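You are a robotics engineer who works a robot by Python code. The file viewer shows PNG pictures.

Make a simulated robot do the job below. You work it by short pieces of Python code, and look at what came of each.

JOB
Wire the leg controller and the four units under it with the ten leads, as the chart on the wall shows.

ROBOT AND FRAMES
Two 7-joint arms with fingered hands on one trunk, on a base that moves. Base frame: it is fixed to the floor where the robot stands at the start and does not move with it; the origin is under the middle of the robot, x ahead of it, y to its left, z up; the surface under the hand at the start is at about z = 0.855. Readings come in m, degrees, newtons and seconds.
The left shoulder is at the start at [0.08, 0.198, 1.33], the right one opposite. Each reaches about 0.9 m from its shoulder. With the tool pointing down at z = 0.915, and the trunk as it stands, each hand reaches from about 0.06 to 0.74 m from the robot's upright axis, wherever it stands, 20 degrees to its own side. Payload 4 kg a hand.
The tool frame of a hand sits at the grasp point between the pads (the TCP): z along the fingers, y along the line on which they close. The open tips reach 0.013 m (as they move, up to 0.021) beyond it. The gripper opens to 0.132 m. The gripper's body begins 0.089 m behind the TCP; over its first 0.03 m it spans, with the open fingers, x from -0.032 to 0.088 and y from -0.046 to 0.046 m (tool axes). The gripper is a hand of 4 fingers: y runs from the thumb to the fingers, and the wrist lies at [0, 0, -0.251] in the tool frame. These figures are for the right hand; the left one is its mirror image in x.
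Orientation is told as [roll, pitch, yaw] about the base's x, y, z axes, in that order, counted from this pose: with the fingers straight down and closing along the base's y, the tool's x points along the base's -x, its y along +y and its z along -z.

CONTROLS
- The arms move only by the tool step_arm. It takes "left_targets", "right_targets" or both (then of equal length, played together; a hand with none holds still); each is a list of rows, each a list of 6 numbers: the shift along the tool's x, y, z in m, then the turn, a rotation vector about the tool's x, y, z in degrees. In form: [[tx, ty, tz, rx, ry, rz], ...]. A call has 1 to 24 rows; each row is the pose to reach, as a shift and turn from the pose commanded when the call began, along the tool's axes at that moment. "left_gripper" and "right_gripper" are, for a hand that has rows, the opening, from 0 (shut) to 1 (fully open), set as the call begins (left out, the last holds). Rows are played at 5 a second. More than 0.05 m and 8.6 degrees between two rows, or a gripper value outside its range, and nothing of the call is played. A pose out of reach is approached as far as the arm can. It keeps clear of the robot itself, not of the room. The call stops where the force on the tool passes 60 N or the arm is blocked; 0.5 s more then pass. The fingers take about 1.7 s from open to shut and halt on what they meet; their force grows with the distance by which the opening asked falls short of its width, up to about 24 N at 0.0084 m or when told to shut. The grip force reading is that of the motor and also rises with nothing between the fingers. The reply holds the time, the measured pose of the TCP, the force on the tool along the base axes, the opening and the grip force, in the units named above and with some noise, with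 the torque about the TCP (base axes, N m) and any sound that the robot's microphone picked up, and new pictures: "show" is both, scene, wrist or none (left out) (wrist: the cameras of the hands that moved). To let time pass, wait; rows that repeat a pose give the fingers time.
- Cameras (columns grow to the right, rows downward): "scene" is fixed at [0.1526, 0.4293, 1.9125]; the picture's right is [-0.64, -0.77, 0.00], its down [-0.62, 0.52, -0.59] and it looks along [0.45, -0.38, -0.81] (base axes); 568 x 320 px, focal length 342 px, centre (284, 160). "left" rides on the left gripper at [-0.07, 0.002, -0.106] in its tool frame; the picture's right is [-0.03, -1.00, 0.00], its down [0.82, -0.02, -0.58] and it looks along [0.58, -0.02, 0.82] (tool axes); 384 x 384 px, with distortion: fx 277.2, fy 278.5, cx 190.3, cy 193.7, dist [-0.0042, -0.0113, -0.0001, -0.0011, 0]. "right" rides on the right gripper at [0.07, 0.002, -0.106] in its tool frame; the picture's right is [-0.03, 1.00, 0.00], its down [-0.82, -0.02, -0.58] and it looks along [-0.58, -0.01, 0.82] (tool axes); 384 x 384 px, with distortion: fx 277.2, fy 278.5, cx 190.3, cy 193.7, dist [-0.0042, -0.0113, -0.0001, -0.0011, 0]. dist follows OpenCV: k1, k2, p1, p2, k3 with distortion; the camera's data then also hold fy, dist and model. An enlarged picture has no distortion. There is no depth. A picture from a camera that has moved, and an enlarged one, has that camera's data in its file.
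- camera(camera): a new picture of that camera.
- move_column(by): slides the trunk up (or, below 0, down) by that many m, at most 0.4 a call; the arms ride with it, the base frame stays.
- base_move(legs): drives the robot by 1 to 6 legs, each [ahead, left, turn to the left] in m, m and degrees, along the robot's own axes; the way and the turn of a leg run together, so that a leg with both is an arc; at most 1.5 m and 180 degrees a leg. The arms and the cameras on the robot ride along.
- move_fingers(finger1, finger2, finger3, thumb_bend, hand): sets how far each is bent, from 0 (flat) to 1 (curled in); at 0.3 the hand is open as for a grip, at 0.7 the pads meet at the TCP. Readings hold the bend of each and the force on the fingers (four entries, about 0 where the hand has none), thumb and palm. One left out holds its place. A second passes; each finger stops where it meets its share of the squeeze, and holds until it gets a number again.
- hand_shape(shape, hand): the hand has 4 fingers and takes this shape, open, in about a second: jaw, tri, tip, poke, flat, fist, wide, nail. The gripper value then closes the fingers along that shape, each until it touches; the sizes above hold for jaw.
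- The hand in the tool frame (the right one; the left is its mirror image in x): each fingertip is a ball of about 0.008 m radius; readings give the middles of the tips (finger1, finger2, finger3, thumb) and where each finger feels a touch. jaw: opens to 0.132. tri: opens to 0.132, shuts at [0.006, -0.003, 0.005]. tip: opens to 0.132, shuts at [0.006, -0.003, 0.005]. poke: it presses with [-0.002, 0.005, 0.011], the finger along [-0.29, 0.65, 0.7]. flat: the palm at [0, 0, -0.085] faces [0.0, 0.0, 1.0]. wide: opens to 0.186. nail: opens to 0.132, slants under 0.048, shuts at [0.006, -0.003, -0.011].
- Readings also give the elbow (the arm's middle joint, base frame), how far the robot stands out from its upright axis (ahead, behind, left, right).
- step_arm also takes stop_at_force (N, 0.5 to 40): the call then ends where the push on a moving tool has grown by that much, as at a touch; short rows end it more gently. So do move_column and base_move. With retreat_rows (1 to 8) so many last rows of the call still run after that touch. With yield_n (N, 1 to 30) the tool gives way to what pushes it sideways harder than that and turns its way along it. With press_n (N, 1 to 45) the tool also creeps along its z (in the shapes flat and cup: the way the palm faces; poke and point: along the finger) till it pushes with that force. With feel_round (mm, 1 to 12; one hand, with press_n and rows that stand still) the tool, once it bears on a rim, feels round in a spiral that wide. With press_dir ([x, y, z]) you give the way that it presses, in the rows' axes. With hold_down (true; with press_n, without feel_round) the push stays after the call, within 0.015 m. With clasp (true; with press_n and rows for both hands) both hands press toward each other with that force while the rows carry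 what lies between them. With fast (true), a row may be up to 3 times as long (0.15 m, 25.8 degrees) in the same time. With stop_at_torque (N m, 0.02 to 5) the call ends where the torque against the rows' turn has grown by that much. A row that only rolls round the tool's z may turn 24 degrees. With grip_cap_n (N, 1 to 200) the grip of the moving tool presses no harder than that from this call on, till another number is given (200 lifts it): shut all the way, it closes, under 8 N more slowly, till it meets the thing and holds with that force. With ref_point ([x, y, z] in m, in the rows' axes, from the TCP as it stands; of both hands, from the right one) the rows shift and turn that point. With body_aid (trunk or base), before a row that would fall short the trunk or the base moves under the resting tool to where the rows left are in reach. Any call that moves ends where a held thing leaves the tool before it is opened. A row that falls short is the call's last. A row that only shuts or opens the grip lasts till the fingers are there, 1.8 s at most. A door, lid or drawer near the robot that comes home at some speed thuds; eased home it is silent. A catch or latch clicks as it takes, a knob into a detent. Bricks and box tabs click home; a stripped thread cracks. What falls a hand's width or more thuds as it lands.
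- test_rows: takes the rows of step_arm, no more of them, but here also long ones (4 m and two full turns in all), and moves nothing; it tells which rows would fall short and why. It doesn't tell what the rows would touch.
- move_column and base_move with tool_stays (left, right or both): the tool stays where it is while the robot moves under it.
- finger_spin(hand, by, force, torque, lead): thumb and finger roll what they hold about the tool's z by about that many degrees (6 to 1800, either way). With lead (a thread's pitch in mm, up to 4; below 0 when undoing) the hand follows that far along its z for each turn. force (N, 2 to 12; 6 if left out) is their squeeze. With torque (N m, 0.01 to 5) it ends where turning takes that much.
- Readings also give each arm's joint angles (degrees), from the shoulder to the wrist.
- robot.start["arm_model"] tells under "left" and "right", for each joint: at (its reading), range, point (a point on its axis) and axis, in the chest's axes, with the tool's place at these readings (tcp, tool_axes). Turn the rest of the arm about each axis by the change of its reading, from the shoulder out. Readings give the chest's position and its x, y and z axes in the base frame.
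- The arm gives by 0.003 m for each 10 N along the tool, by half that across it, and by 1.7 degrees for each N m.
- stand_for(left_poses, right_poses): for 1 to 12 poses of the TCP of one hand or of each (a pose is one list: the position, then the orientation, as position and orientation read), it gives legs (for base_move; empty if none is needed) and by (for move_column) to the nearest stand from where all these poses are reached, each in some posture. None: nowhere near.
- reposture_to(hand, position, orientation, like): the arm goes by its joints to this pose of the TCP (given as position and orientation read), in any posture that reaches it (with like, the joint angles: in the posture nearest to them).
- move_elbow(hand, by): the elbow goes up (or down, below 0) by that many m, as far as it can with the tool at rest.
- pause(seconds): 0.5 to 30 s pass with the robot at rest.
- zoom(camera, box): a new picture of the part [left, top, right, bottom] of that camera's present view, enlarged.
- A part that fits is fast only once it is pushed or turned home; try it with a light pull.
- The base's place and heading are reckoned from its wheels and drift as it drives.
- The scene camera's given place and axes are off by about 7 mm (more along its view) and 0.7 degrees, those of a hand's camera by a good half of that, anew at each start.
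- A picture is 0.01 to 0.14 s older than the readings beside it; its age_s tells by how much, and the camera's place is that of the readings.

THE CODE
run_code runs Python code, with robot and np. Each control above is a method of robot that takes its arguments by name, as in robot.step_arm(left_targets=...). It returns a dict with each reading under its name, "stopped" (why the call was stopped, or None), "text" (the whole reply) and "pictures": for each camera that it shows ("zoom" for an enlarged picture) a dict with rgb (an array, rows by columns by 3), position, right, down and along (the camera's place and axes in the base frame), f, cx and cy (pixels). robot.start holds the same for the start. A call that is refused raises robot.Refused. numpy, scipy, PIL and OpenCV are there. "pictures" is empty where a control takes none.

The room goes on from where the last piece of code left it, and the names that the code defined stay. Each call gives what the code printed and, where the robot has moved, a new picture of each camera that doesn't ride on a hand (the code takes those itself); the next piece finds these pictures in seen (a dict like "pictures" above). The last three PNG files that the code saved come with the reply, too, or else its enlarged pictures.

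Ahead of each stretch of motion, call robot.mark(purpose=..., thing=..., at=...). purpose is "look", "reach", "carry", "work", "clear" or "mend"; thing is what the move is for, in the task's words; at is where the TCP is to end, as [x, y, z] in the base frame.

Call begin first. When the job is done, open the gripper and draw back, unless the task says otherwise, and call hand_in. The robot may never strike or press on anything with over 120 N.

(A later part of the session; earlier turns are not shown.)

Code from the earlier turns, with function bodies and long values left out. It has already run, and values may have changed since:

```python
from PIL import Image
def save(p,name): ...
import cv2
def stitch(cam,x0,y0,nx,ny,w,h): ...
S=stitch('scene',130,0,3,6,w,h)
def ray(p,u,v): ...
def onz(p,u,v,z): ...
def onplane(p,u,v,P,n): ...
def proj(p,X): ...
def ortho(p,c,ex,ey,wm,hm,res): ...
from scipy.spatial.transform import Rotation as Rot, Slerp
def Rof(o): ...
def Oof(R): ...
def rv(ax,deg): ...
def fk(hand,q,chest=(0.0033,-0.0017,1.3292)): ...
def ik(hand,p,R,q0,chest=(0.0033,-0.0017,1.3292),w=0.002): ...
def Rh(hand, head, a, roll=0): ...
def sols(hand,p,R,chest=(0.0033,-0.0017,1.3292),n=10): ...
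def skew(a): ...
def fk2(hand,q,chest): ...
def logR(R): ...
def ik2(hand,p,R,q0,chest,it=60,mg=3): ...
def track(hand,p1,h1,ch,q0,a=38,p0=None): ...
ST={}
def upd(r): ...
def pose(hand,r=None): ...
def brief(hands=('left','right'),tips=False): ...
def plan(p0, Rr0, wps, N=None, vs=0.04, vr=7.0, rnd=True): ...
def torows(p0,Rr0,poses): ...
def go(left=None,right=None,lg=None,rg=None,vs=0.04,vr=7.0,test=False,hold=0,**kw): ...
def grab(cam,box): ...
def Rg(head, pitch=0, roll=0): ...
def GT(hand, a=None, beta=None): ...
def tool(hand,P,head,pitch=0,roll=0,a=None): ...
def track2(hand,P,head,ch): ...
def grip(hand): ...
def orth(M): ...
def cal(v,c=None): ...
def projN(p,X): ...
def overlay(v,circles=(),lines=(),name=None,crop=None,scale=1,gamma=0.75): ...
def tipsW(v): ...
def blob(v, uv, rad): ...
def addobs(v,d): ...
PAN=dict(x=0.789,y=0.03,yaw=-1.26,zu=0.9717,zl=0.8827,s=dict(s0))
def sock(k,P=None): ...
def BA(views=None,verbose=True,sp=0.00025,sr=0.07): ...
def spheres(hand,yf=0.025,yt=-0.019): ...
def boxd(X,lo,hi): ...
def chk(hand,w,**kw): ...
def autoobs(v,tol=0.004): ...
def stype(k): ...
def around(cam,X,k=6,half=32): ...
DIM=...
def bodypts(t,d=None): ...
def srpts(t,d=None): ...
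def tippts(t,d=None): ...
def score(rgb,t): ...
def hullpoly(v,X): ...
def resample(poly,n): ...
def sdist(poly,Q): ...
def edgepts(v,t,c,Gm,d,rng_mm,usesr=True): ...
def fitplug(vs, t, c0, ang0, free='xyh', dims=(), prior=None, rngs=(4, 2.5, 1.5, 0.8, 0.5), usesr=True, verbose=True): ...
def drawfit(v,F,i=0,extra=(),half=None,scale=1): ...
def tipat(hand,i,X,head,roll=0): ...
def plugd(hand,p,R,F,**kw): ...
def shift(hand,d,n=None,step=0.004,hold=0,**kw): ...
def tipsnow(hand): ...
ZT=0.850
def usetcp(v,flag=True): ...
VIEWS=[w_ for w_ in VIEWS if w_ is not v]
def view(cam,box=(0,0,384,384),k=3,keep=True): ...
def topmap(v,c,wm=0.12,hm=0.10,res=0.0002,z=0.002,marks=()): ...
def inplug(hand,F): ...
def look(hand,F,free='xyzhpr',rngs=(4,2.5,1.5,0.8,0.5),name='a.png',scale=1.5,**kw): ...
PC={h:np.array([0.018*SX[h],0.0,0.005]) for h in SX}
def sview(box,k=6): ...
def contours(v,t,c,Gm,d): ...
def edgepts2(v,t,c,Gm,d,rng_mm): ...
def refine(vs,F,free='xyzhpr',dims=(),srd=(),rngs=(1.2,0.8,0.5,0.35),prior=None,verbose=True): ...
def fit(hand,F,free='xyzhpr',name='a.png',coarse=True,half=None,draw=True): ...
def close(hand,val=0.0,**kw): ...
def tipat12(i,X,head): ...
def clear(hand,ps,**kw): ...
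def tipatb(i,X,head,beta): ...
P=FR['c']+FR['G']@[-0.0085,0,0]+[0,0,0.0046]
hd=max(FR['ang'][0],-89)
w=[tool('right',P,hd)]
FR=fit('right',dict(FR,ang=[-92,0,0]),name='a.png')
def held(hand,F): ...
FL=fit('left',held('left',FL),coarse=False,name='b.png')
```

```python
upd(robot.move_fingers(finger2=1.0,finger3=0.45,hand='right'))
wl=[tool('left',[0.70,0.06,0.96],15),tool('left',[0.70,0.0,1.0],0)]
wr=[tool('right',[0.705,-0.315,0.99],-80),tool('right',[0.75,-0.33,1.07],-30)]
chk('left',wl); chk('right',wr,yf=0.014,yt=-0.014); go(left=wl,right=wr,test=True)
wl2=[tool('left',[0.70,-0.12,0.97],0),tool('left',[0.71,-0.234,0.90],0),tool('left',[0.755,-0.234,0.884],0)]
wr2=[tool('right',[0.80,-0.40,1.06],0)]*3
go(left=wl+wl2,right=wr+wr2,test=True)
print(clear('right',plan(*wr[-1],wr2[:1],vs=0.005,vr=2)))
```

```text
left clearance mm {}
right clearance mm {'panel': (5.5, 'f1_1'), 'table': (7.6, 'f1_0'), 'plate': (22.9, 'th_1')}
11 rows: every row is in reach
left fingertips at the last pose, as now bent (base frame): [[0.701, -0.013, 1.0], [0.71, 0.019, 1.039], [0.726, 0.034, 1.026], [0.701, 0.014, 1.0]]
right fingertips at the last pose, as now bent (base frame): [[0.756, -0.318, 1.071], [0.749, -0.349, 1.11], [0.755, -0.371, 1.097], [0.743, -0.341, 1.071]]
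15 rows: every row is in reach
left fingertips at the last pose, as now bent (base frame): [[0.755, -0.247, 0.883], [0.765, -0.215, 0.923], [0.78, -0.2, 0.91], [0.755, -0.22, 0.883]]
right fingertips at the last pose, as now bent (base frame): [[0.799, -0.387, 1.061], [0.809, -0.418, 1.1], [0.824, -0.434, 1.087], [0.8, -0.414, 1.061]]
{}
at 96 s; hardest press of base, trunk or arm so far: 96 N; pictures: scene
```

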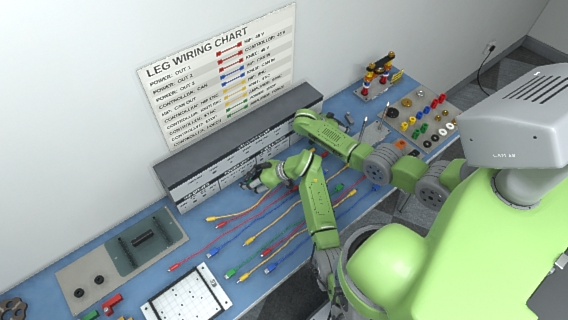

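```python
robot.mark(purpose='carry',thing='first green lead, to the FORCE sockets',at=wl2[-1][0].tolist())
go(left=wl,right=wr,vs=0.035); brief(tips=True)
upd(robot.move_fingers(finger3=1.0,hand='left')); upd(robot.move_fingers(finger3=1.0,hand='right')); brief(tips=True)
FL=fit('left',held('left',FL),coarse=False,draw=False); FR=fit('right',held('right',FR),coarse=False,draw=False)
vl=view('left'); vr=view('right'); print(autoobs(vl),autoobs(vr))
Image.fromarray(np.hstack([overlay(vl,scale=0.66),overlay(vr,scale=0.66)])).save('a.png')
s=sview([200,100,380,230],k=4); Image.fromarray(s['rgb']).save('c.png')
```

```text
t 99.4 stopped: None
  left [0.7077 0.0018 1.0151] [0.1, 49.7, -179.9] F [0.2, -1.1, -1.1] open 0.0122 grip 9.9 ff [9.8, 0.0, 0.0, 0.0, 9.8, 0.0] q [-30. -20.  74.  62.   1. -85. -37.]
    tips [[-0.0177, 0.0136, 0.0052], [0.018, -0.0178, -0.0134], [0.0183, -0.0331, 0.0066], [-0.0193, -0.0127, 0.0051]] [0.66, 0.85, 0.54, 0.66]
  right [ 0.7579 -0.3328  1.0877] [-0.1, -50.0, -30.2] F [-1.0, 0.4, -0.3] open 0.0112 grip 21.5 ff [21.4, 0.0, 0.1, 0.0, 21.5, 0.1] q [  5.  -6.  67.  66.  10. -97. -40.]
    tips [[0.0182, 0.0127, 0.0041], [-0.0184, -0.0182, -0.0127], [-0.0176, -0.0351, 0.0069], [0.0184, -0.0134, 0.0047]] [0.67, 0.85, 0.53, 0.66]
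   ["left joints allow a turn about the tool's z of: [130.0, -210.0]", "right joints allow a turn about the tool's z of: [210.0, -130.0]", 'hardest press of base, trunk or arm so far: 96 N', 'stops so far: 1']
t 101.6 stopped: None
  left [0.7077 0.0019 1.015 ] [0.1, 49.7, -179.9] F [-0.5, 0.0, -1.0] open 0.0122 grip 9.9 ff [9.9, 0.1, 0.1, 0.0, 9.9, 0.0] q [-30. -20.  74.  62.   1. -85. -37.]
    tips [[-0.0177, 0.0136, 0.0052], [0.018, -0.017, -0.0233], [0.018, -0.0101, 0.0011], [-0.0193, -0.0127, 0.0051]] [0.66, 0.88, 0.71, 0.67]
  right [ 0.7579 -0.3328  1.0877] [-0.1, -50.0, -30.2] F [0.2, 0.3, 0.2] open 0.0112 grip 21.7 ff [21.5, 0.1, 0.0, 0.0, 21.4, 0.0] q [  5.  -6.  67.  66.  10. -97. -40.]
    tips [[0.0182, 0.0127, 0.0041], [-0.0175, -0.0178, -0.0228], [-0.0183, -0.0105, 0.0002], [0.0184, -0.0134, 0.0047]] [0.68, 0.89, 0.71, 0.66]
   ['hardest press of base, trunk or arm so far: 96 N', 'stops so far: 1']
G c [0.7078 0.0012 0.9948] hpr [1.1 0.4 0.1] {} {} med px 0.47 [[151, 54, 21]]
  pinch in plug mm [-7.9  0.9  3.3] plug-in-hand hpr [1.  0.7 0.2] tips [[-7.8, -12.7, 3.4], [-8.5, 13.6, 2.2]]
G c [ 0.758  -0.333   1.0666] hpr [-33.1   0.4   0.2] {} {} med px 0.22 [[133, 53, 19]]
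  pinch in plug mm [-7.9 -0.3  4.1] plug-in-hand hpr [-2.8  0.4  0.2] tips [[-9.3, 12.4, 4.5], [-7.7, -13.7, 4.0]]
{'c_sync': ([-0.65, 1.18], np.float64(4.7), np.float64(4.6)), 'p_stop': ([-1.34, 1.13], np.float64(13.6), np.float64(5.9)), 'p_3': ([-1.1, 1.17], np.float64(6.9), np.float64(6.7)), 'k_canin': ([-0.89, 1.26], np.float64(13.1), np.float64(9.2))} None
at 102 s; hardest press of base, trunk or arm so far: 96 N; pictures: scene, a.png, c.png
```

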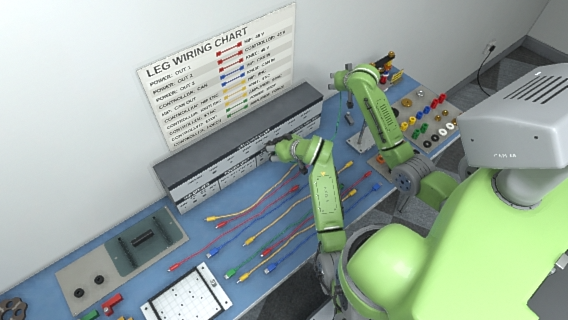

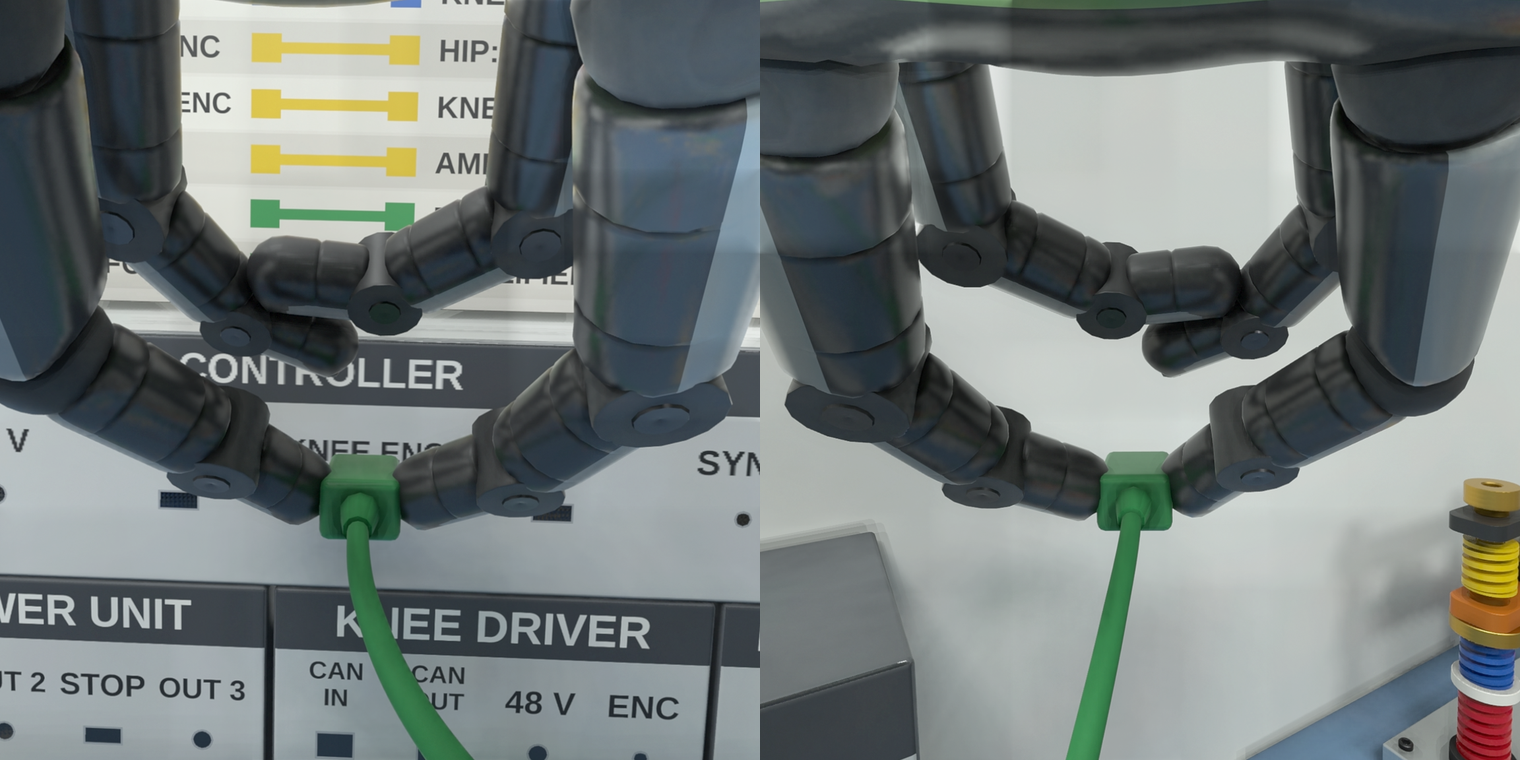

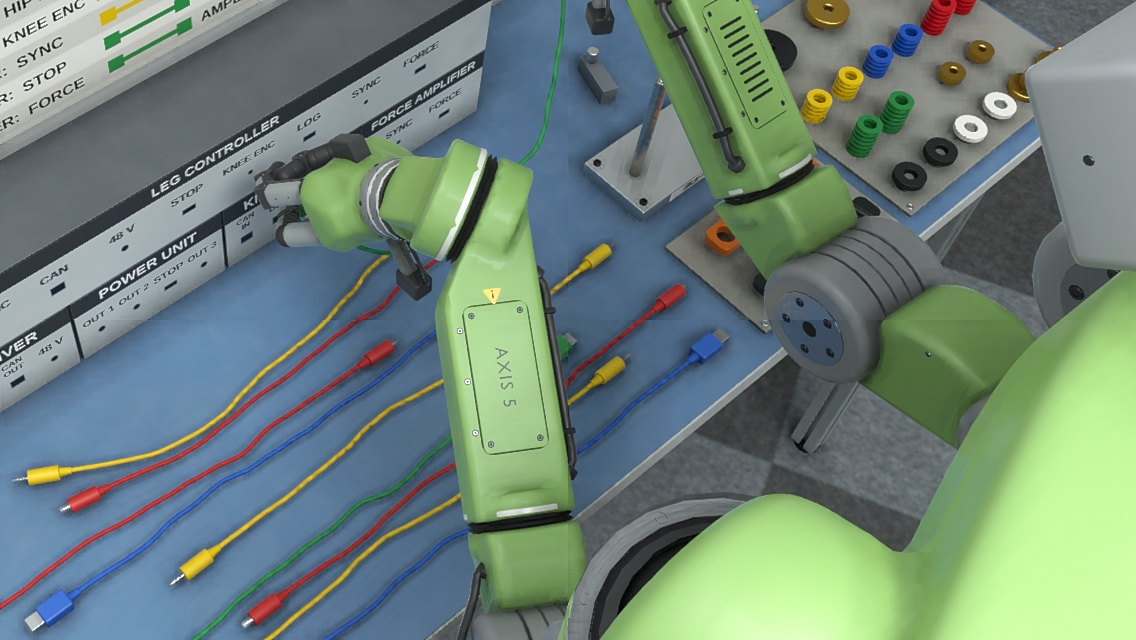

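```python
upd(robot.move_fingers(finger3=0.3,hand='left')); print(ST['clock'],ST['left_bend'],ST['left_finger forces'])
upd(robot.move_fingers(finger3=0.3,finger2=1.0,hand='right')); print(ST['clock'],ST['left_bend'],ST['right_bend'])
upd(robot.move_fingers(finger2=1.0,hand='left')); print(ST['clock'],ST['left_bend'],ST['right_bend'])
brief(tips=True)
```

```text
102.9 [0.66, 0.99, 0.42, 0.38] [9.5, 0.0, 0.0, 0.0, 9.4, 0.1]
104.1 [0.66, 0.99, 0.41, 0.36] [0.68, 1.0, 0.43, 0.38]
104.9 [0.66, 0.99, 0.41, 0.36] [0.68, 1.0, 0.41, 0.37]
t 104.9 stopped: None
  left [0.7077 0.0019 1.015 ] [0.1, 49.7, -179.9] F [-0.4, 0.7, -0.2] open 0.0123 grip 9.1 ff [9.6, 0.1, 0.1, 0.0, 9.6, 0.0] q [-30. -20.  74.  62.   1. -85. -37.]
    tips [[-0.0177, 0.0136, 0.0052], [0.0178, -0.0221, -0.0413], [0.0182, -0.0549, 0.0075], [-0.0193, -0.0127, 0.0051]] [0.66, 0.99, 0.41, 0.36]
  right [ 0.7579 -0.3328  1.0878] [-0.1, -50.0, -30.2] F [0.3, 0.5, -0.3] open 0.0113 grip 21.6 ff [21.6, 0.0, 0.0, 0.0, 21.7, 0.1] q [  5.  -6.  67.  66.  10. -97. -40.]
    tips [[0.018, 0.0113, 0.0036], [-0.0185, -0.0223, -0.0441], [-0.0178, -0.0552, 0.0063], [0.0175, -0.014, 0.005]] [0.68, 1.0, 0.41, 0.37]
   ['hardest press of base, trunk or arm so far: 96 N', 'stops so far: 1']
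at 105 s; hardest press of base, trunk or arm so far: 96 N; pictures: scene
```

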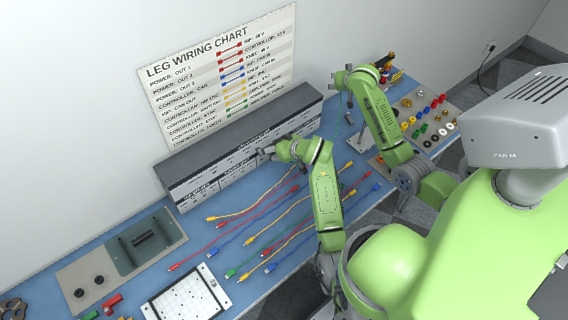

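```python
upd(robot.move_fingers(finger3=1.0,hand='left')); print(ST['clock'],ST['left_bend'])
upd(robot.move_fingers(finger3=1.0,hand='right')); print(ST['clock'],ST['left_bend'],ST['right_bend'])
brief(tips=True)
FL=fit('left',held('left',FL),coarse=False,draw=False); FR=fit('right',held('right',FR),coarse=False,draw=False)
Image.fromarray(np.hstack([overlay(view(h,k=2,keep=False)) for h in('left','right')])).save('a.png')
```

```text
106.2 [0.66, 1.0, 0.71, 0.37]
107.4 [0.66, 1.0, 0.73, 0.37] [0.68, 1.0, 0.7, 0.37]
t 107.4 stopped: None
  left [0.7077 0.0019 1.0151] [0.1, 49.7, -179.9] F [0.6, 0.3, -0.4] open 0.0122 grip 10.6 ff [10.6, 0.0, 0.0, 0.0, 10.6, 0.0] q [-30. -20.  74.  62.   1. -85. -37.]
    tips [[-0.0183, 0.015, 0.0051], [0.0182, -0.0222, -0.0446], [0.0176, -0.0047, -0.0011], [-0.0193, -0.0127, 0.0051]] [0.66, 1.0, 0.73, 0.37]
  right [ 0.7579 -0.3328  1.0877] [-0.1, -50.0, -30.2] F [0.1, -0.3, -0.5] open 0.0112 grip 22.5 ff [22.6, 0.0, 0.0, 0.1, 22.6, 0.0] q [  5.  -6.  67.  66.  10. -97. -40.]
    tips [[0.0176, 0.0123, 0.0037], [-0.0185, -0.0223, -0.0441], [-0.0179, -0.0098, 0.0005], [0.0182, -0.0139, 0.007]] [0.68, 1.0, 0.7, 0.37]
   ['hardest press of base, trunk or arm so far: 96 N', 'stops so far: 1']
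G c [0.7073 0.0013 0.9953] hpr [2.8 0.5 1.5] {} {} med px 0.32 [[155, 52, 22]]
  pinch in plug mm [-7.4  1.   2.9] plug-in-hand hpr [2.8 0.8 1.6] tips [[-8.2, -14.0, 3.0], [-7.5, 13.7, 1.5]]
G c [ 0.7576 -0.3331  1.0669] hpr [-33.    0.2  -0.1] {} {} med px 0.28 [[146, 58, 20]]
  pinch in plug mm [-7.6  0.   3.9] plug-in-hand hpr [-2.7  0.2 -0.1] tips [[-8.9, 12.3, 5.0], [-5.6, -13.8, 2.4]]
at 107 s; hardest press of base, trunk or arm so far: 96 N; pictures: scene, a.png
```

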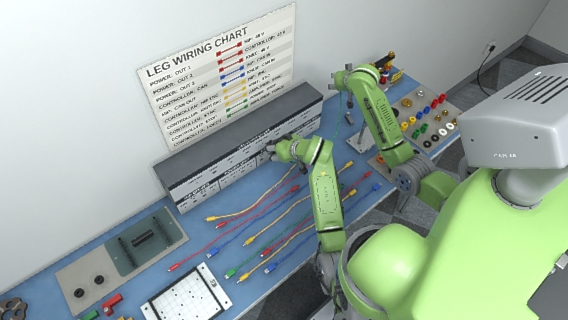

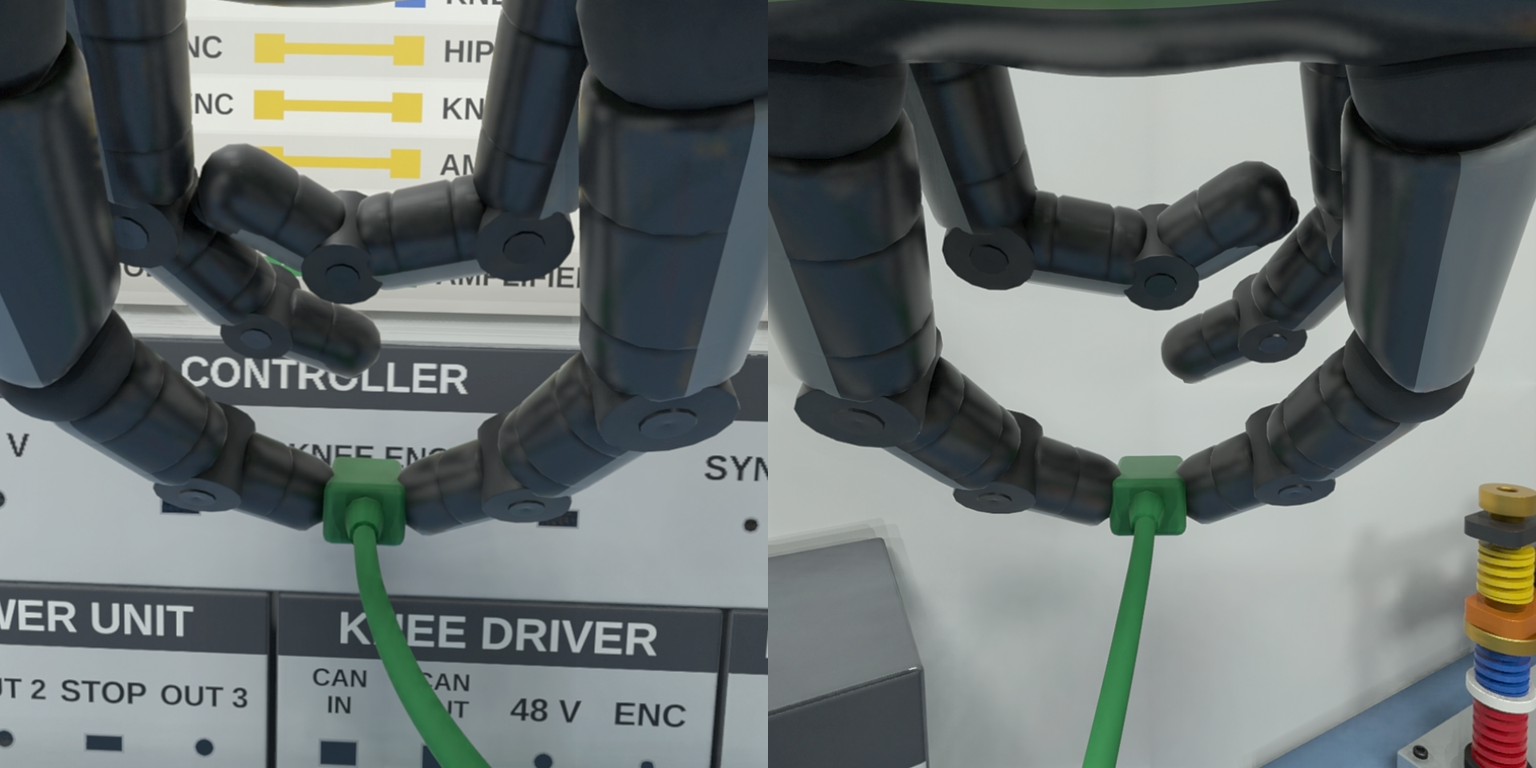

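```python
BA(sp=0.0006,sr=0.1,verbose=3)
def plugto(hand,F,k,gap,up=0.0,side=0.0,head=None,pitch=0.0,roll=None,X=None):
    # tool pose that puts the held plug's tip 'gap' in front of socket k
    hd=PAN['yaw'] if head is None else head
    relR=F['rel'][1]
    if F['t'] in'RY':
        f=relR[:,0]; relR=Rg(np.degrees(np.arctan2(f[1],f[0])),np.degrees(np.arcsin(f[2])))
    Gp=Rg(hd,pitch,roll or 0); Gh=Gp@relR.T; d=DIM[F['t']]; Gn=Rg(PAN['yaw'])
    tip=(sock(k) if X is None else X)+Gn@[-gap,side,up]; c=tip-Gp@[d['L']/2+d['tl'],0,0]; P=c-Gh@F['rel'][0]
    R=Gh@GT(hand); return P-R@PC[hand],R
wl=[tool('left',[0.70,-0.12,0.97],0),plugto('left',FL,'a_force',0.03,up=0.02)]
wr=[tool('right',[0.80,-0.40,1.06],0)]
go(left=wl,right=wr,test=True); chk('left',wl)
go(left=wl,right=wr,vs=0.035,hold=1); brief(tips=True)
vl=view('left'); print(autoobs(vl)); overlay(vl,name='a.png')
s=sview([240,70,400,200],k=4); Image.fromarray(s['rgb']).save('c.png')
```

```text
left [-5.17  1.9   3.92 -0.19  0.13 -0.36] +- [0.68 0.72 1.25 0.14 0.24 0.1 ]
right [-2.76  2.26 -5.01  0.02  0.27 -0.01] +- [0.98 0.99 2.04 0.34 0.31 0.23]
scene [ 0.54  7.77  2.57 -0.2   0.09 -0.95] +- [4.36 2.99 4.08 0.13 0.2  0.2 ]
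{'x': 0.7749, 'yaw': -0.1834, 'zu': 0.9703, 'zl': 0.8805} [0.0015 0.0024 0.0007 0.0009]
{'c_hipenc': 0.2674, 'c_can': 0.2016, 'c_48': 0.1355, 'c_stop': 0.0696, 'c_kneeenc': 0.0035, 'c_log': -0.0624, 'c_sync': -0.1283, 'c_force': -0.1943, 'h_enc': 0.332, 'h_canin': 0.2949, 'h_canout': 0.258, 'h_48': 0.2212, 'p_1': 0.1722, 'p_2': 0.1352, 'p_stop': 0.0981, 'p_3': 0.0612, 'k_canin': 0.0122, 'k_canout': -0.0247, 'k_48': -0.0619, 'k_enc': -0.0987, 'a_sync': -0.1732, 'a_force': -0.2332}
(4, 'left', 8, 'rms px 0.07 max 0.2', [-0.29, -0.28, 0.14, 0.08, -0.03, 0.01])
(5, 'left', 4, 'rms px 0.08 max 0.1', [0.14, -0.16, 0.37, -0.05, -0.04, -0.02])
(6, 'scene', 22, 'rms px 0.08 max 0.2', None)
7 rows: every row is in reach
left fingertips at the last pose, as now bent (base frame): [[0.714, -0.248, 0.905], [0.703, -0.209, 0.963], [0.734, -0.228, 0.936], [0.716, -0.22, 0.904]]
right fingertips at the last pose, as now bent (base frame): [[0.798, -0.387, 1.06], [0.785, -0.422, 1.119], [0.818, -0.41, 1.091], [0.8, -0.414, 1.059]]
left clearance mm {}
t 110.3 stopped: None
  left [ 0.7247 -0.2326  0.9212] [2.3, 49.0, 178.6] F [0.0, 0.1, -0.2] open 0.0122 grip 10.8 ff [10.4, 0.0, 0.0, 0.0, 10.5, 0.1] q [-50.  25.  39.  28. -20. -69. -13.]
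    tips [[-0.0183, 0.015, 0.0051], [0.0182, -0.0222, -0.0446], [0.0176, -0.0047, -0.0011], [-0.0193, -0.0127, 0.0051]] [0.66, 1.0, 0.73, 0.37]
  right [ 0.8078 -0.4006  1.0754] [-0.2, -49.9, 0.0] F [-0.2, 0.2, -0.4] open 0.0112 grip 22.0 ff [22.5, 0.1, 0.1, 0.0, 22.5, 0.0] q [ 25.  10.  58.  54.  46. -89. -86.]
    tips [[0.0176, 0.0123, 0.0037], [-0.0185, -0.0223, -0.0441], [-0.0177, -0.0034, -0.0024], [0.0182, -0.0139, 0.007]] [0.68, 1.0, 0.74, 0.38]
   ["left joints allow a turn about the tool's z of: [160.0, -180.0]", "right joints allow a turn about the tool's z of: [270.0, -90.0]", 'hardest press of base, trunk or arm so far: 96 N', 'stops so far: 1']
None
at 110 s; hardest press of base, trunk or arm so far: 96 N; pictures: scene, a.png, c.png
```

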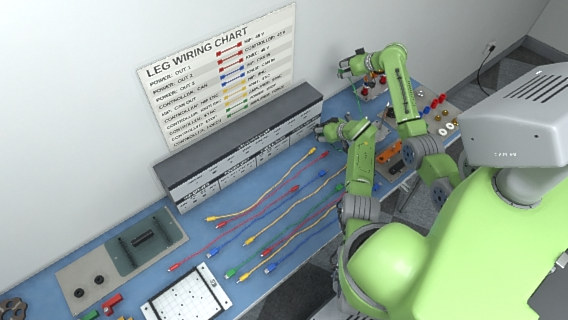

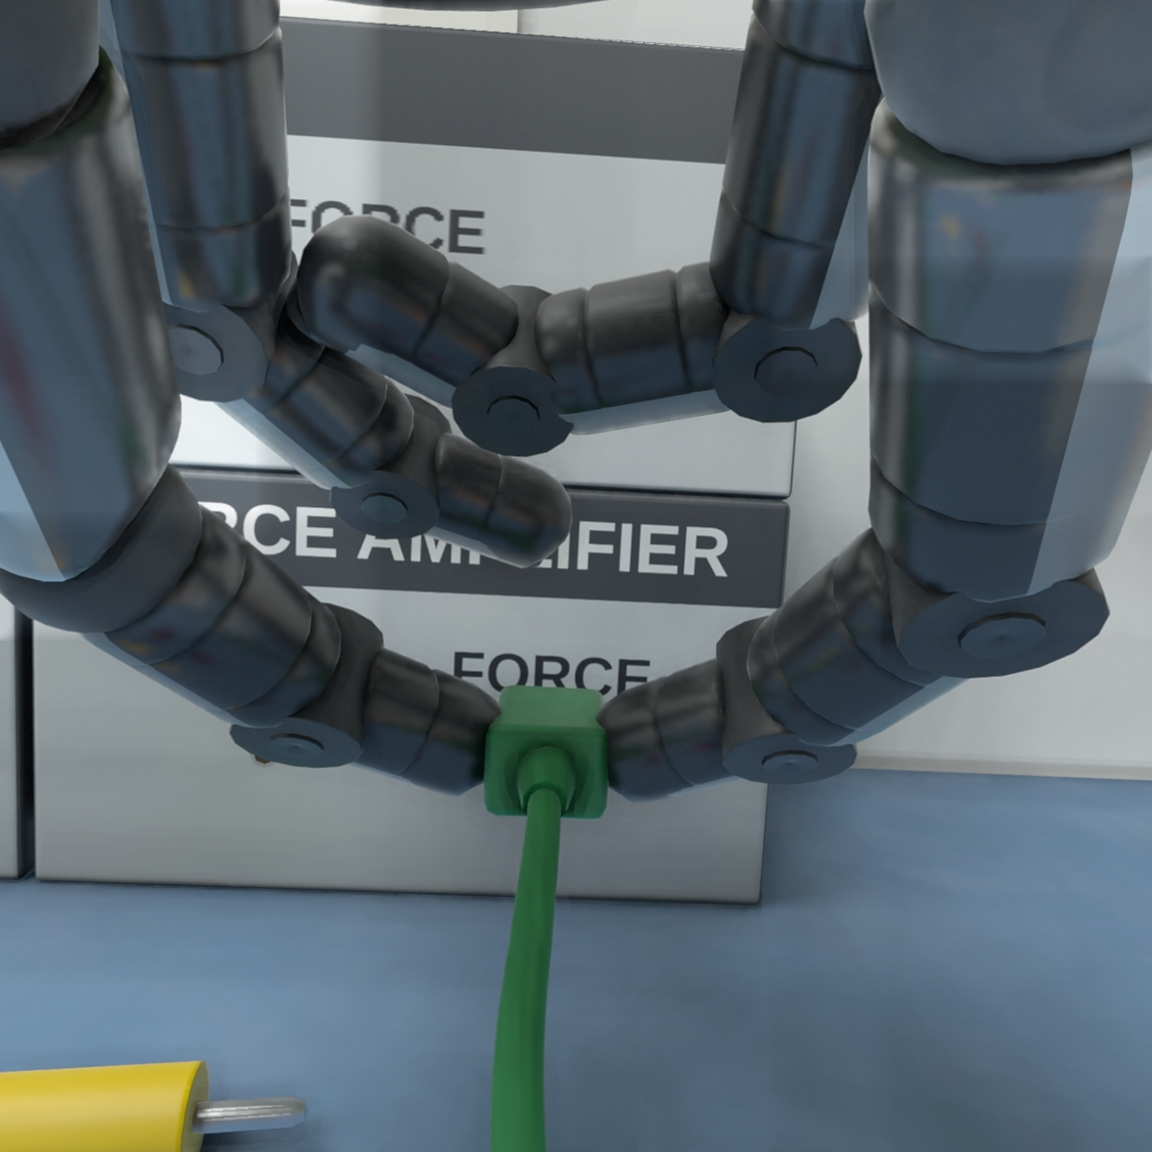

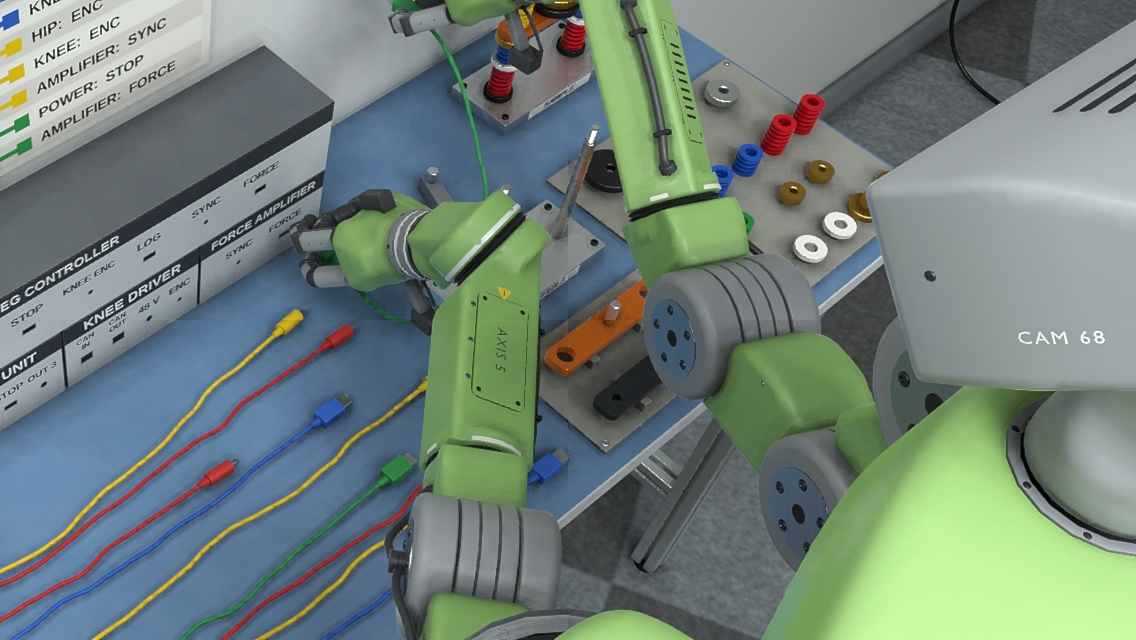

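```python
upd(robot.move_fingers(finger3=1.0,hand='left')); brief(('left',),tips=True)
def pax(): a=np.radians(PAN['yaw']); return np.array([np.sin(a),-np.cos(a),0]),np.array([0,0,-1.]),np.array([np.cos(a),np.sin(a),0])
def port(v,X,wm,hm,res):
    ex,ey,_=pax(); return ortho(dict(v,cx=v['cx']-0.5,cy=v['cy']-0.5),X,ex,ey,wm,hm,res)
def handmask(v,extra=0.003):
    m=np.zeros(v['rgb'].shape[:2],np.uint8); p,R=v['tcp']; tp=v['tips']
    c,rr,nm=spheres(v['cam'],yf=tp[0][1],yt=tp[3][1]); X=p+c@R.T
    X=np.vstack([X,p+tp@R.T,p+(tp[2]*[1,1,1]+[0,-0.018,-0.010])@R.T[None][0]]); rr=np.r_[rr,[0.009]*4,0.011]; nm=nm+['t']*5
    for x,r_,n_ in zip(X,rr,nm):
        z=(x-v['position'])@v['along']
        if z>0.025 and n_[0] in'ft': u=proj(v,x); cv2.circle(m,(int(u[0]),int(u[1])),int((r_+extra)*v['f']/z),1,-1)
    return m
def register(v,k,ref=None,wm=0.13,hm=0.085,res=0.00025,rng_=0.005,show=None):
    # offset of the true socket k (right, down in m) from its mapped place, as this view sees it
    ref=ref or S; X=sock(k); Xc=X+[0,0,0.018]; ex,ey,_=pax()
    A_=port(ref,Xc,wm,hm,res).astype(np.float32); B_=port(v,Xc,wm,hm,res).astype(np.float32)
    a=v['rgb'].astype(np.float32); sat=(a.max(2)-a.min(2))/(a.max(2)+10)
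    bad=np.maximum(handmask(v),cv2.dilate((sat>0.38).astype(np.uint8),np.ones((15,15),np.uint8))); bad[a.max(2)==0]=1
    M=port(dict(v,rgb=((1-bad)*255).astype(np.uint8)),Xc,wm,hm,res)>250
    H_,W_=M.shape; zz=Xc[2]-(np.arange(H_)-H_/2)*res; yy=Xc[1]-(np.arange(W_)-W_/2)*res
    M&=(zz>ZT+0.008)[:,None]&(zz<1.025)[:,None]&((yy>-0.278)&(yy<0.352))[None]
    def hp(I,M,s1):
        g=np.log(I.mean(2)+15); Mf=M.astype(np.float32); bl=lambda s:cv2.GaussianBlur(g*Mf,(0,0),s)/(cv2.GaussianBlur(Mf,(0,0),s)+1e-3)
        return (bl(s1)-bl(10))*Mf
    Ah=hp(A_,np.ones_like(M),0.8); Bh=hp(B_,M,2.2); Me=cv2.erode(M.astype(np.uint8),np.ones((7,7),np.uint8)).astype(np.float32); Bh*=Me
    n_=int(rng_/res); Bc=Bh[n_:-n_,n_:-n_]; Mc=Me[n_:-n_,n_:-n_]
    cc=cv2.matchTemplate(Ah,Bc,cv2.TM_CCORR)/np.sqrt(cv2.matchTemplate(Ah*Ah,Mc,cv2.TM_CCORR)*(Bc**2).sum()+1e-9)
    j,i=np.unravel_index(cc.argmax(),cc.shape); sub=lambda a,b,c:0.5*(a-c)/(a-2*b+c)
    if not(0<i<2*n_ and 0<j<2*n_): print('register: edge'); return None,0
    di=i+sub(*cc[j,i-1:i+2])-n_; dj=j+sub(*cc[j-1:j+2,i])-n_
    d=-np.array([di,dj])*res
    if ref is S:   # reference's own residual at this socket
        e=onplane(S,*S['obs'][k],X,pax()[2])-X; d+=[e@ex,e@ey]
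    if show: 
        Bs=cv2.warpAffine(B_,np.float32([[1,0,di],[0,1,dj]]),(W_,H_)); Image.fromarray(np.vstack([A_,Bs*(0.4+0.6*Me[...,None])]).astype(np.uint8)).save(show)
    return d,float(cc.max())
for w_,ks in((VIEWS[0],['p_stop','p_2']),(VIEWS[3],['p_1','h_48']),(VIEWS[4],['p_1']),(VIEWS[5],['k_canin','p_3','c_sync']),(VIEWS[2],['a_force'])):
    det=autoobs(w_)
    for k in ks:
        d,c_=register(w_,k); print(k,'reg',None if d is None else (d*1000).round(2),round(c_,2),'blob',det.get(k,[None])[0])
vl=view('left',keep=False); print(register(vl,'a_force',show='a.png'))
```

```text
t 112.0 stopped: None
  left [ 0.7235 -0.2338  0.9232] [2.4, 49.1, 178.6] F [0.1, 0.4, 0.2] open 0.0122 grip 10.7 ff [10.3, 0.1, 0.1, 0.1, 10.4, 0.0] q [-50.  25.  39.  28. -20. -69. -13.]
    tips [[-0.0183, 0.015, 0.0051], [0.0182, -0.0197, -0.0444], [0.0183, 0.0099, -0.0135], [-0.0193, -0.0127, 0.0051]] [0.66, 0.99, 0.83, 0.37]
   ['hardest press of base, trunk or arm so far: 96 N', 'stops so far: 1']
p_stop reg [ 1.07 -0.05] 0.92 blob [0.8, -0.59]
p_2 reg [ 1.17 -0.2 ] 0.9 blob [0.91, -0.63]
p_1 reg [-0.41  0.31] 0.88 blob [-1.2, -0.18]
h_48 reg [-0.59  0.34] 0.8 blob [-1.56, -0.24]
p_1 reg [0.66 0.71] 0.8 blob [-0.01, 0.34]
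k_canin reg [0.07 1.02] 0.94 blob [-0.36, 0.7]
p_3 reg [-0.18  1.03] 0.94 blob [-0.42, 0.64]
c_sync reg [-0.24  0.95] 0.94 blob [-0.18, 0.68]
a_force reg [0.52 0.26] 0.9 blob [0.12, -0.31]
(array([ 0.0029, -0.0013]), 0.9008964896202087)
at 112 s; hardest press of base, trunk or arm so far: 96 N; pictures: scene, a.png
```

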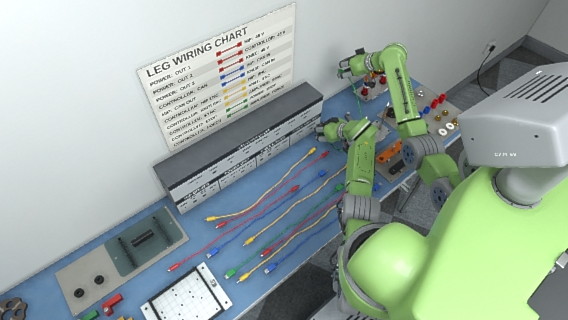

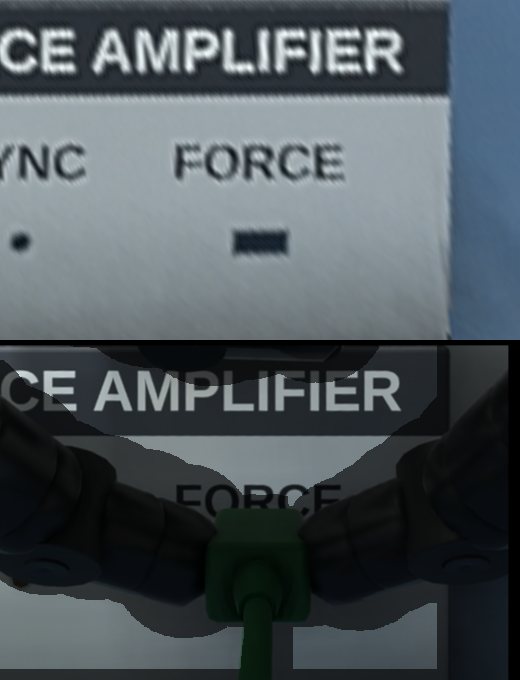

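```python
va=VIEWS[-1]
for w_ in(va,vl):
    d,c_=register(w_,'a_force'); ex,ey,nn=pax(); X=sock('a_force')+d[0]*ex+d[1]*ey
    print(w_['t'],(d*1000).round(2),c_,'px',proj(w_,X),'tcp',w_['tcp'][0],'Cp',w_['Cp'])
```

```text
110.3 [ 1.31 -0.12] 0.861078143119812 px [603.494  381.9467] tcp [ 0.7247 -0.2326  0.9212] Cp [ 0.5975 -0.227   0.9386]
112.0 [ 2.88 -1.29] 0.9008964896202087 px [602.4491 379.4826] tcp [ 0.7235 -0.2338  0.9232] Cp [ 0.5956 -0.2283  0.9393]
at 112 s; hardest press of base, trunk or arm so far: 96 N; pictures: none, as the robot has not moved
```

```python
REF={}; BIAS=np.array([0.0003,0.00045])
def locate(hand,k,keep=True):
    v=view(hand,(40,40,344,260),k=3,keep=False); det=autoobs(v,tol=0.005) or {}; ex,ey,nn=pax(); X=sock(k)
    if k in det:
        d=np.array(det[k][0])/1000; how='seen'; REF[k]=(v,d)
    elif k in REF:
        d,c_=register(v,k,ref=REF[k][0]); how='matched to earlier view %.2f'%c_
        if d is not None: d=d+REF[k][1]
        d2,c2=register(v,k); how+=' | scene %s %.2f'%(None if d2 is None else ((d2-BIAS)*1000).round(2),c2)
        if d is None or (c_<0.6 and c2>c_): d=d2-BIAS
    else:
        d,c_=register(v,k); d=d-BIAS; how='matched to scene %.2f'%c_
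    print(' ',k,'offset',(d*1000).round(2),how,{q:det[q][0] for q in det if q!=k})
    if keep and len(v['obs'])>=3: VIEWS.append(v)
    return X+d[0]*ex+d[1]*ey,v
def aim(hand,F,k,draw=True):
    F=fit(hand,held(hand,F),coarse=False,draw=False); X,v=locate(hand,k); d=DIM[F['t']]
    tip=F['c']+F['G']@[d['L']/2+d['tl'],0,0]; e=(tip-X)@Rg(PAN['yaw'])
    print('  tip rel. socket (in, left, up) mm',(e*1000).round(2),'plug hpr',(F['ang']-[PAN['yaw'],0,0]).round(1)); F['X']=X; F['e']=e
    if draw:
        a=drawfit(F['v'],F,0,extra=[(X,0.002,'red')],scale=1.6); b=overlay(v,[(X,0.002,'red')],scale=a.shape[0]/v['rgb'].shape[0])
        n_=min(a.shape[0],b.shape[0]); Image.fromarray(np.hstack([a[:n_],b[:n_]])).save('a.png')
    return F
FL=aim('left',FL,'a_force',draw=False)
w=[plugto('left',FL,'a_force',0.014,X=FL['X']),plugto('left',FL,'a_force',0.004,X=FL['X'])]; chk('left',w,yf=0.014,yt=-0.014); go(left=w,test=True)
go(left=w,vs=0.012,hold=2); brief(('left',))
FL=aim('left',FL,'a_force')
```

```text
G c [ 0.7237 -0.235   0.9032] hpr [-1.2  0.1 -0.4] {} {} med px 0.39 [[160, 46, 19]]
  pinch in plug mm [-8.2  1.   3.1] plug-in-hand hpr [2.  1.1 1.2] tips [[-8.9, -14.0, 3.2], [-8.6, 13.7, 1.8]]
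  a_force offset [ 2.56 -1.73] matched to scene 0.90 {}
  tip rel. socket (in, left, up) mm [-27.85   0.19  21.05] plug hpr [-1.   0.1 -0.4]
left clearance mm {'panel': (16.4, 'f3_0'), 'table': (27.6, 'f1_0')}
1 rows: every row is in reach
left fingertips at the last pose, as now bent (base frame): [[0.739, -0.249, 0.884], [0.726, -0.213, 0.943], [0.748, -0.243, 0.924], [0.74, -0.221, 0.883]]
t 113.3 stopped: None
  left [ 0.7464 -0.2338  0.9003] [1.5, 49.2, 179.2] F [0.0, 0.1, -0.6] open 0.0122 grip 10.3 ff [10.5, 0.1, 0.0, 0.0, 10.5, 0.0] q [-48.  34.  29.  22. -24. -64. -11.]
   ["left joints allow a turn about the tool's z of: [160.0, -180.0]", 'hardest press of base, trunk or arm so far: 96 N', 'stops so far: 1']
G c [ 0.7467 -0.2348  0.8803] hpr [0.1 0.3 0.2] {} {} med px 0.33 [[162, 52, 18]]
  pinch in plug mm [-8.3  1.   3.1] plug-in-hand hpr [2.  1.1 1.2] tips [[-8.9, -14.0, 3.2], [-8.6, 13.7, 1.8]]
  a_force offset [ 1.6 -0.1] matched to scene 0.86 {}
  tip rel. socket (in, left, up) mm [-4.85  0.01 -0.15] plug hpr [0.3 0.3 0.2]
at 114 s; hardest press of base, trunk or arm so far: 96 N; pictures: scene, a.png
```

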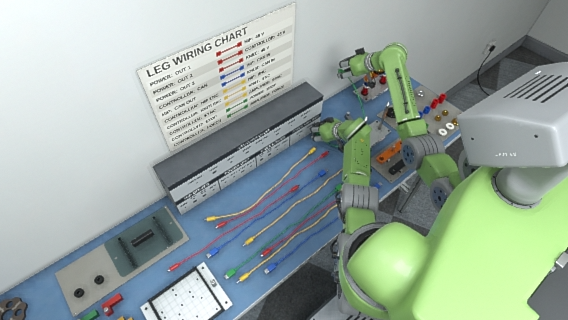

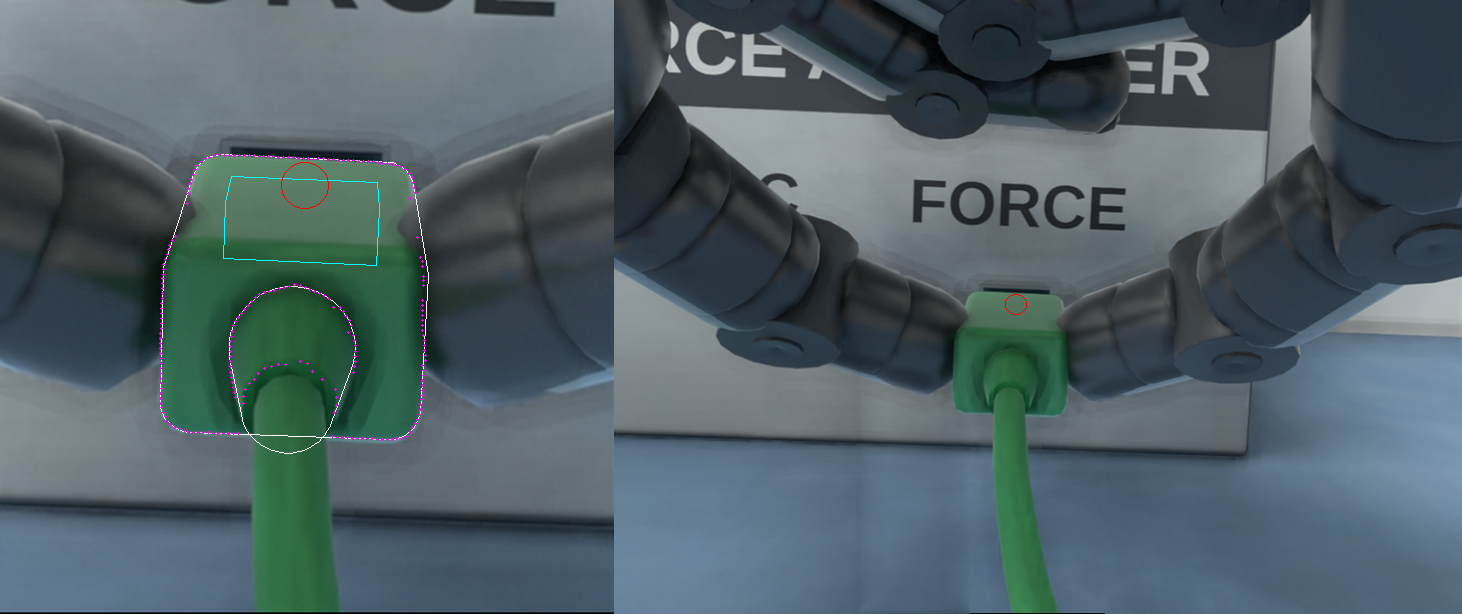

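```python
robot.mark(purpose='work',thing='green plug into AMPLIFIER: FORCE',at=(pose('left')[0]+[0.0145,0,0]).tolist())
x0=pose('left')[0].copy()
shift('left',Rg(PAN['yaw'])@[0.017,0,0.0003],step=0.0015,stop_at_force=5); brief(('left',),tips=True); print((pose('left')[0]-x0)*1000)
FL=aim('left',FL,'a_force')
```

```text
t 116.9 stopped: stopped in row 11 (left hand): the force on the tool changed by as much as was asked; the commanded pose now lies on the row's line, as far along as the tool got
  left [ 0.7564 -0.2346  0.9005] [1.5, 49.1, 179.0] F [-0.9, 0.3, 0.3] open 0.0122 grip 10.8 ff [10.7, 0.1, 0.0, 0.0, 10.9, 0.1] q [-47.  38.  25.  21. -25. -62. -11.]
    tips [[-0.0183, 0.015, 0.0051], [0.0182, -0.0197, -0.0444], [0.0183, 0.0099, -0.0135], [-0.0193, -0.0127, 0.0051]] [0.66, 0.99, 0.83, 0.37]
   ["left joints allow a turn about the tool's z of: [160.0, -180.0]", 'hardest press of base, trunk or arm so far: 96 N', 'stops so far: 1', "stopped in row 11 (left hand): the force on the tool changed by as much as was asked; the commanded pose now lies on the row's line, as far along as the tool got"]
[10.  -0.8  0.2]
G c [ 0.7566 -0.2355  0.8806] hpr [0.9 1.7 0.4] {} {} med px 0.29 [[160, 49, 22]]
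  pinch in plug mm [-8.1  1.   3.2] plug-in-hand hpr [3.  2.6 1.3] tips [[-9.1, -13.9, 3.3], [-8.3, 13.7, 1.9]]
  a_force offset [ 1.94 -0.71] matched to scene 0.87 {}
  tip rel. socket (in, left, up) mm [5.09 0.01 0.08] plug hpr [1.1 1.7 0.4]
at 117 s; hardest press of base, trunk or arm so far: 96 N; pictures: scene, a.png
```

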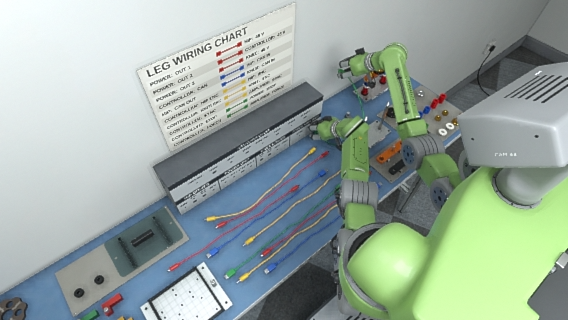

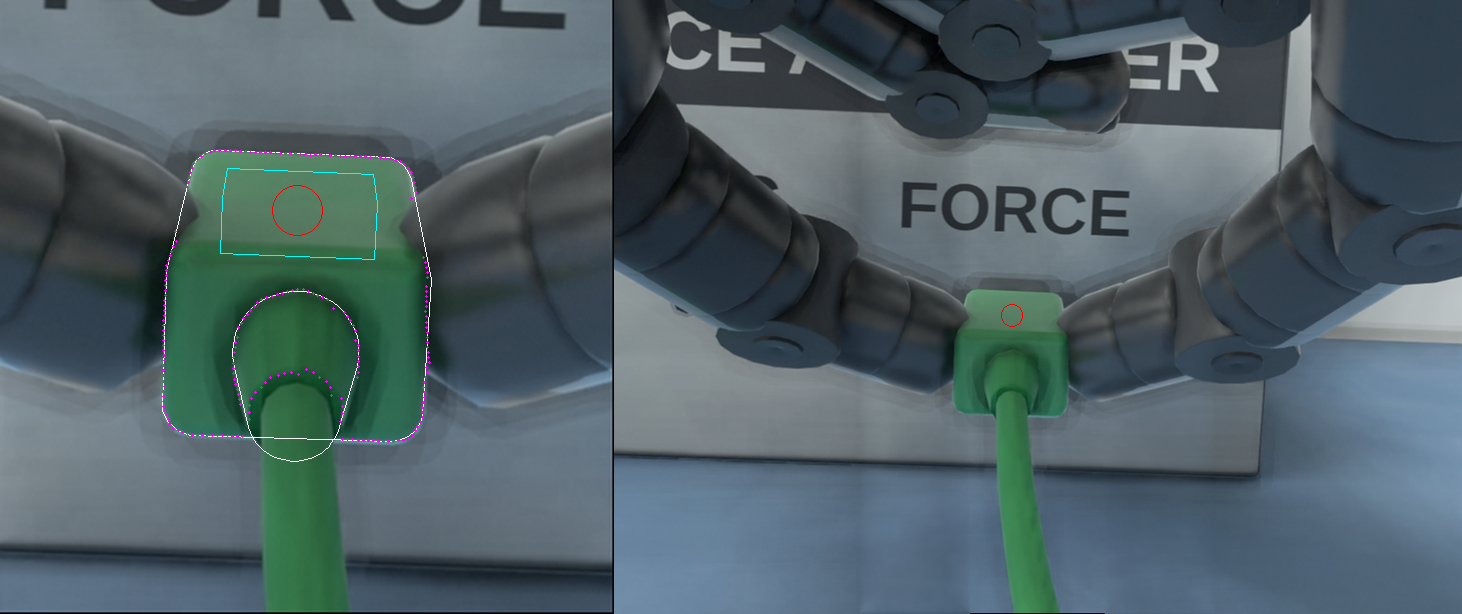

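```python
def press(hand,N,rows=6,**kw):
    p,R=pose(hand); d=R.T@(Rg(PAN['yaw'])@[1,0,0])
    return upd(robot.step_arm(**{hand+'_targets':[[0,0,0,0,0,0]]*rows},press_n=N,press_dir=[float(a) for a in d],**kw))
press('left',10); brief(('left',),tips=True); print((pose('left')[0]-x0)*1000, ST.get('left_mean force'),ST.get('left_touch'))
FL=aim('left',FL,'a_force')
```

```text
t 118.6 stopped: None
  left [ 0.7593 -0.2347  0.9014] [1.4, 48.9, 178.9] F [-8.0, 0.4, 0.8] open 0.0121 grip 11.5 ff [11.3, 0.1, 0.0, 0.0, 12.3, 0.1] q [-47.  40.  24.  20. -25. -61. -11.]
    tips [[-0.0183, 0.015, 0.0051], [0.0182, -0.0197, -0.0444], [0.0183, 0.0099, -0.0135], [-0.0183, -0.0124, 0.0046]] [0.66, 0.99, 0.83, 0.37]
   ["left joints allow a turn about the tool's z of: [160.0, -180.0]", 'hardest press of base, trunk or arm so far: 96 N', 'stops so far: 1']
[12.9 -0.9  1.1] [-6.25, 0.72, 0.56] [[-0.0192, 0.0098, 0.0036], None, None, [-0.0185, -0.0078, 0.0058]]
G c [ 0.7581 -0.2356  0.8816] hpr [2.1 0.5 0.2] {} {} med px 0.38 [[163, 56, 20]]
  pinch in plug mm [-6.8  1.2  3. ] plug-in-hand hpr [4.3 1.6 1. ] tips [[-8.1, -13.8, 3.0], [-6.4, 13.6, 2.8]]
  a_force offset [ 1.69 -1.23] matched to scene 0.86 {}
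  tip rel. socket (in, left, up) mm [6.57 0.13 0.07] plug hpr [2.3 0.5 0.2]
at 119 s; hardest press of base, trunk or arm so far: 96 N; pictures: scene, a.png
```

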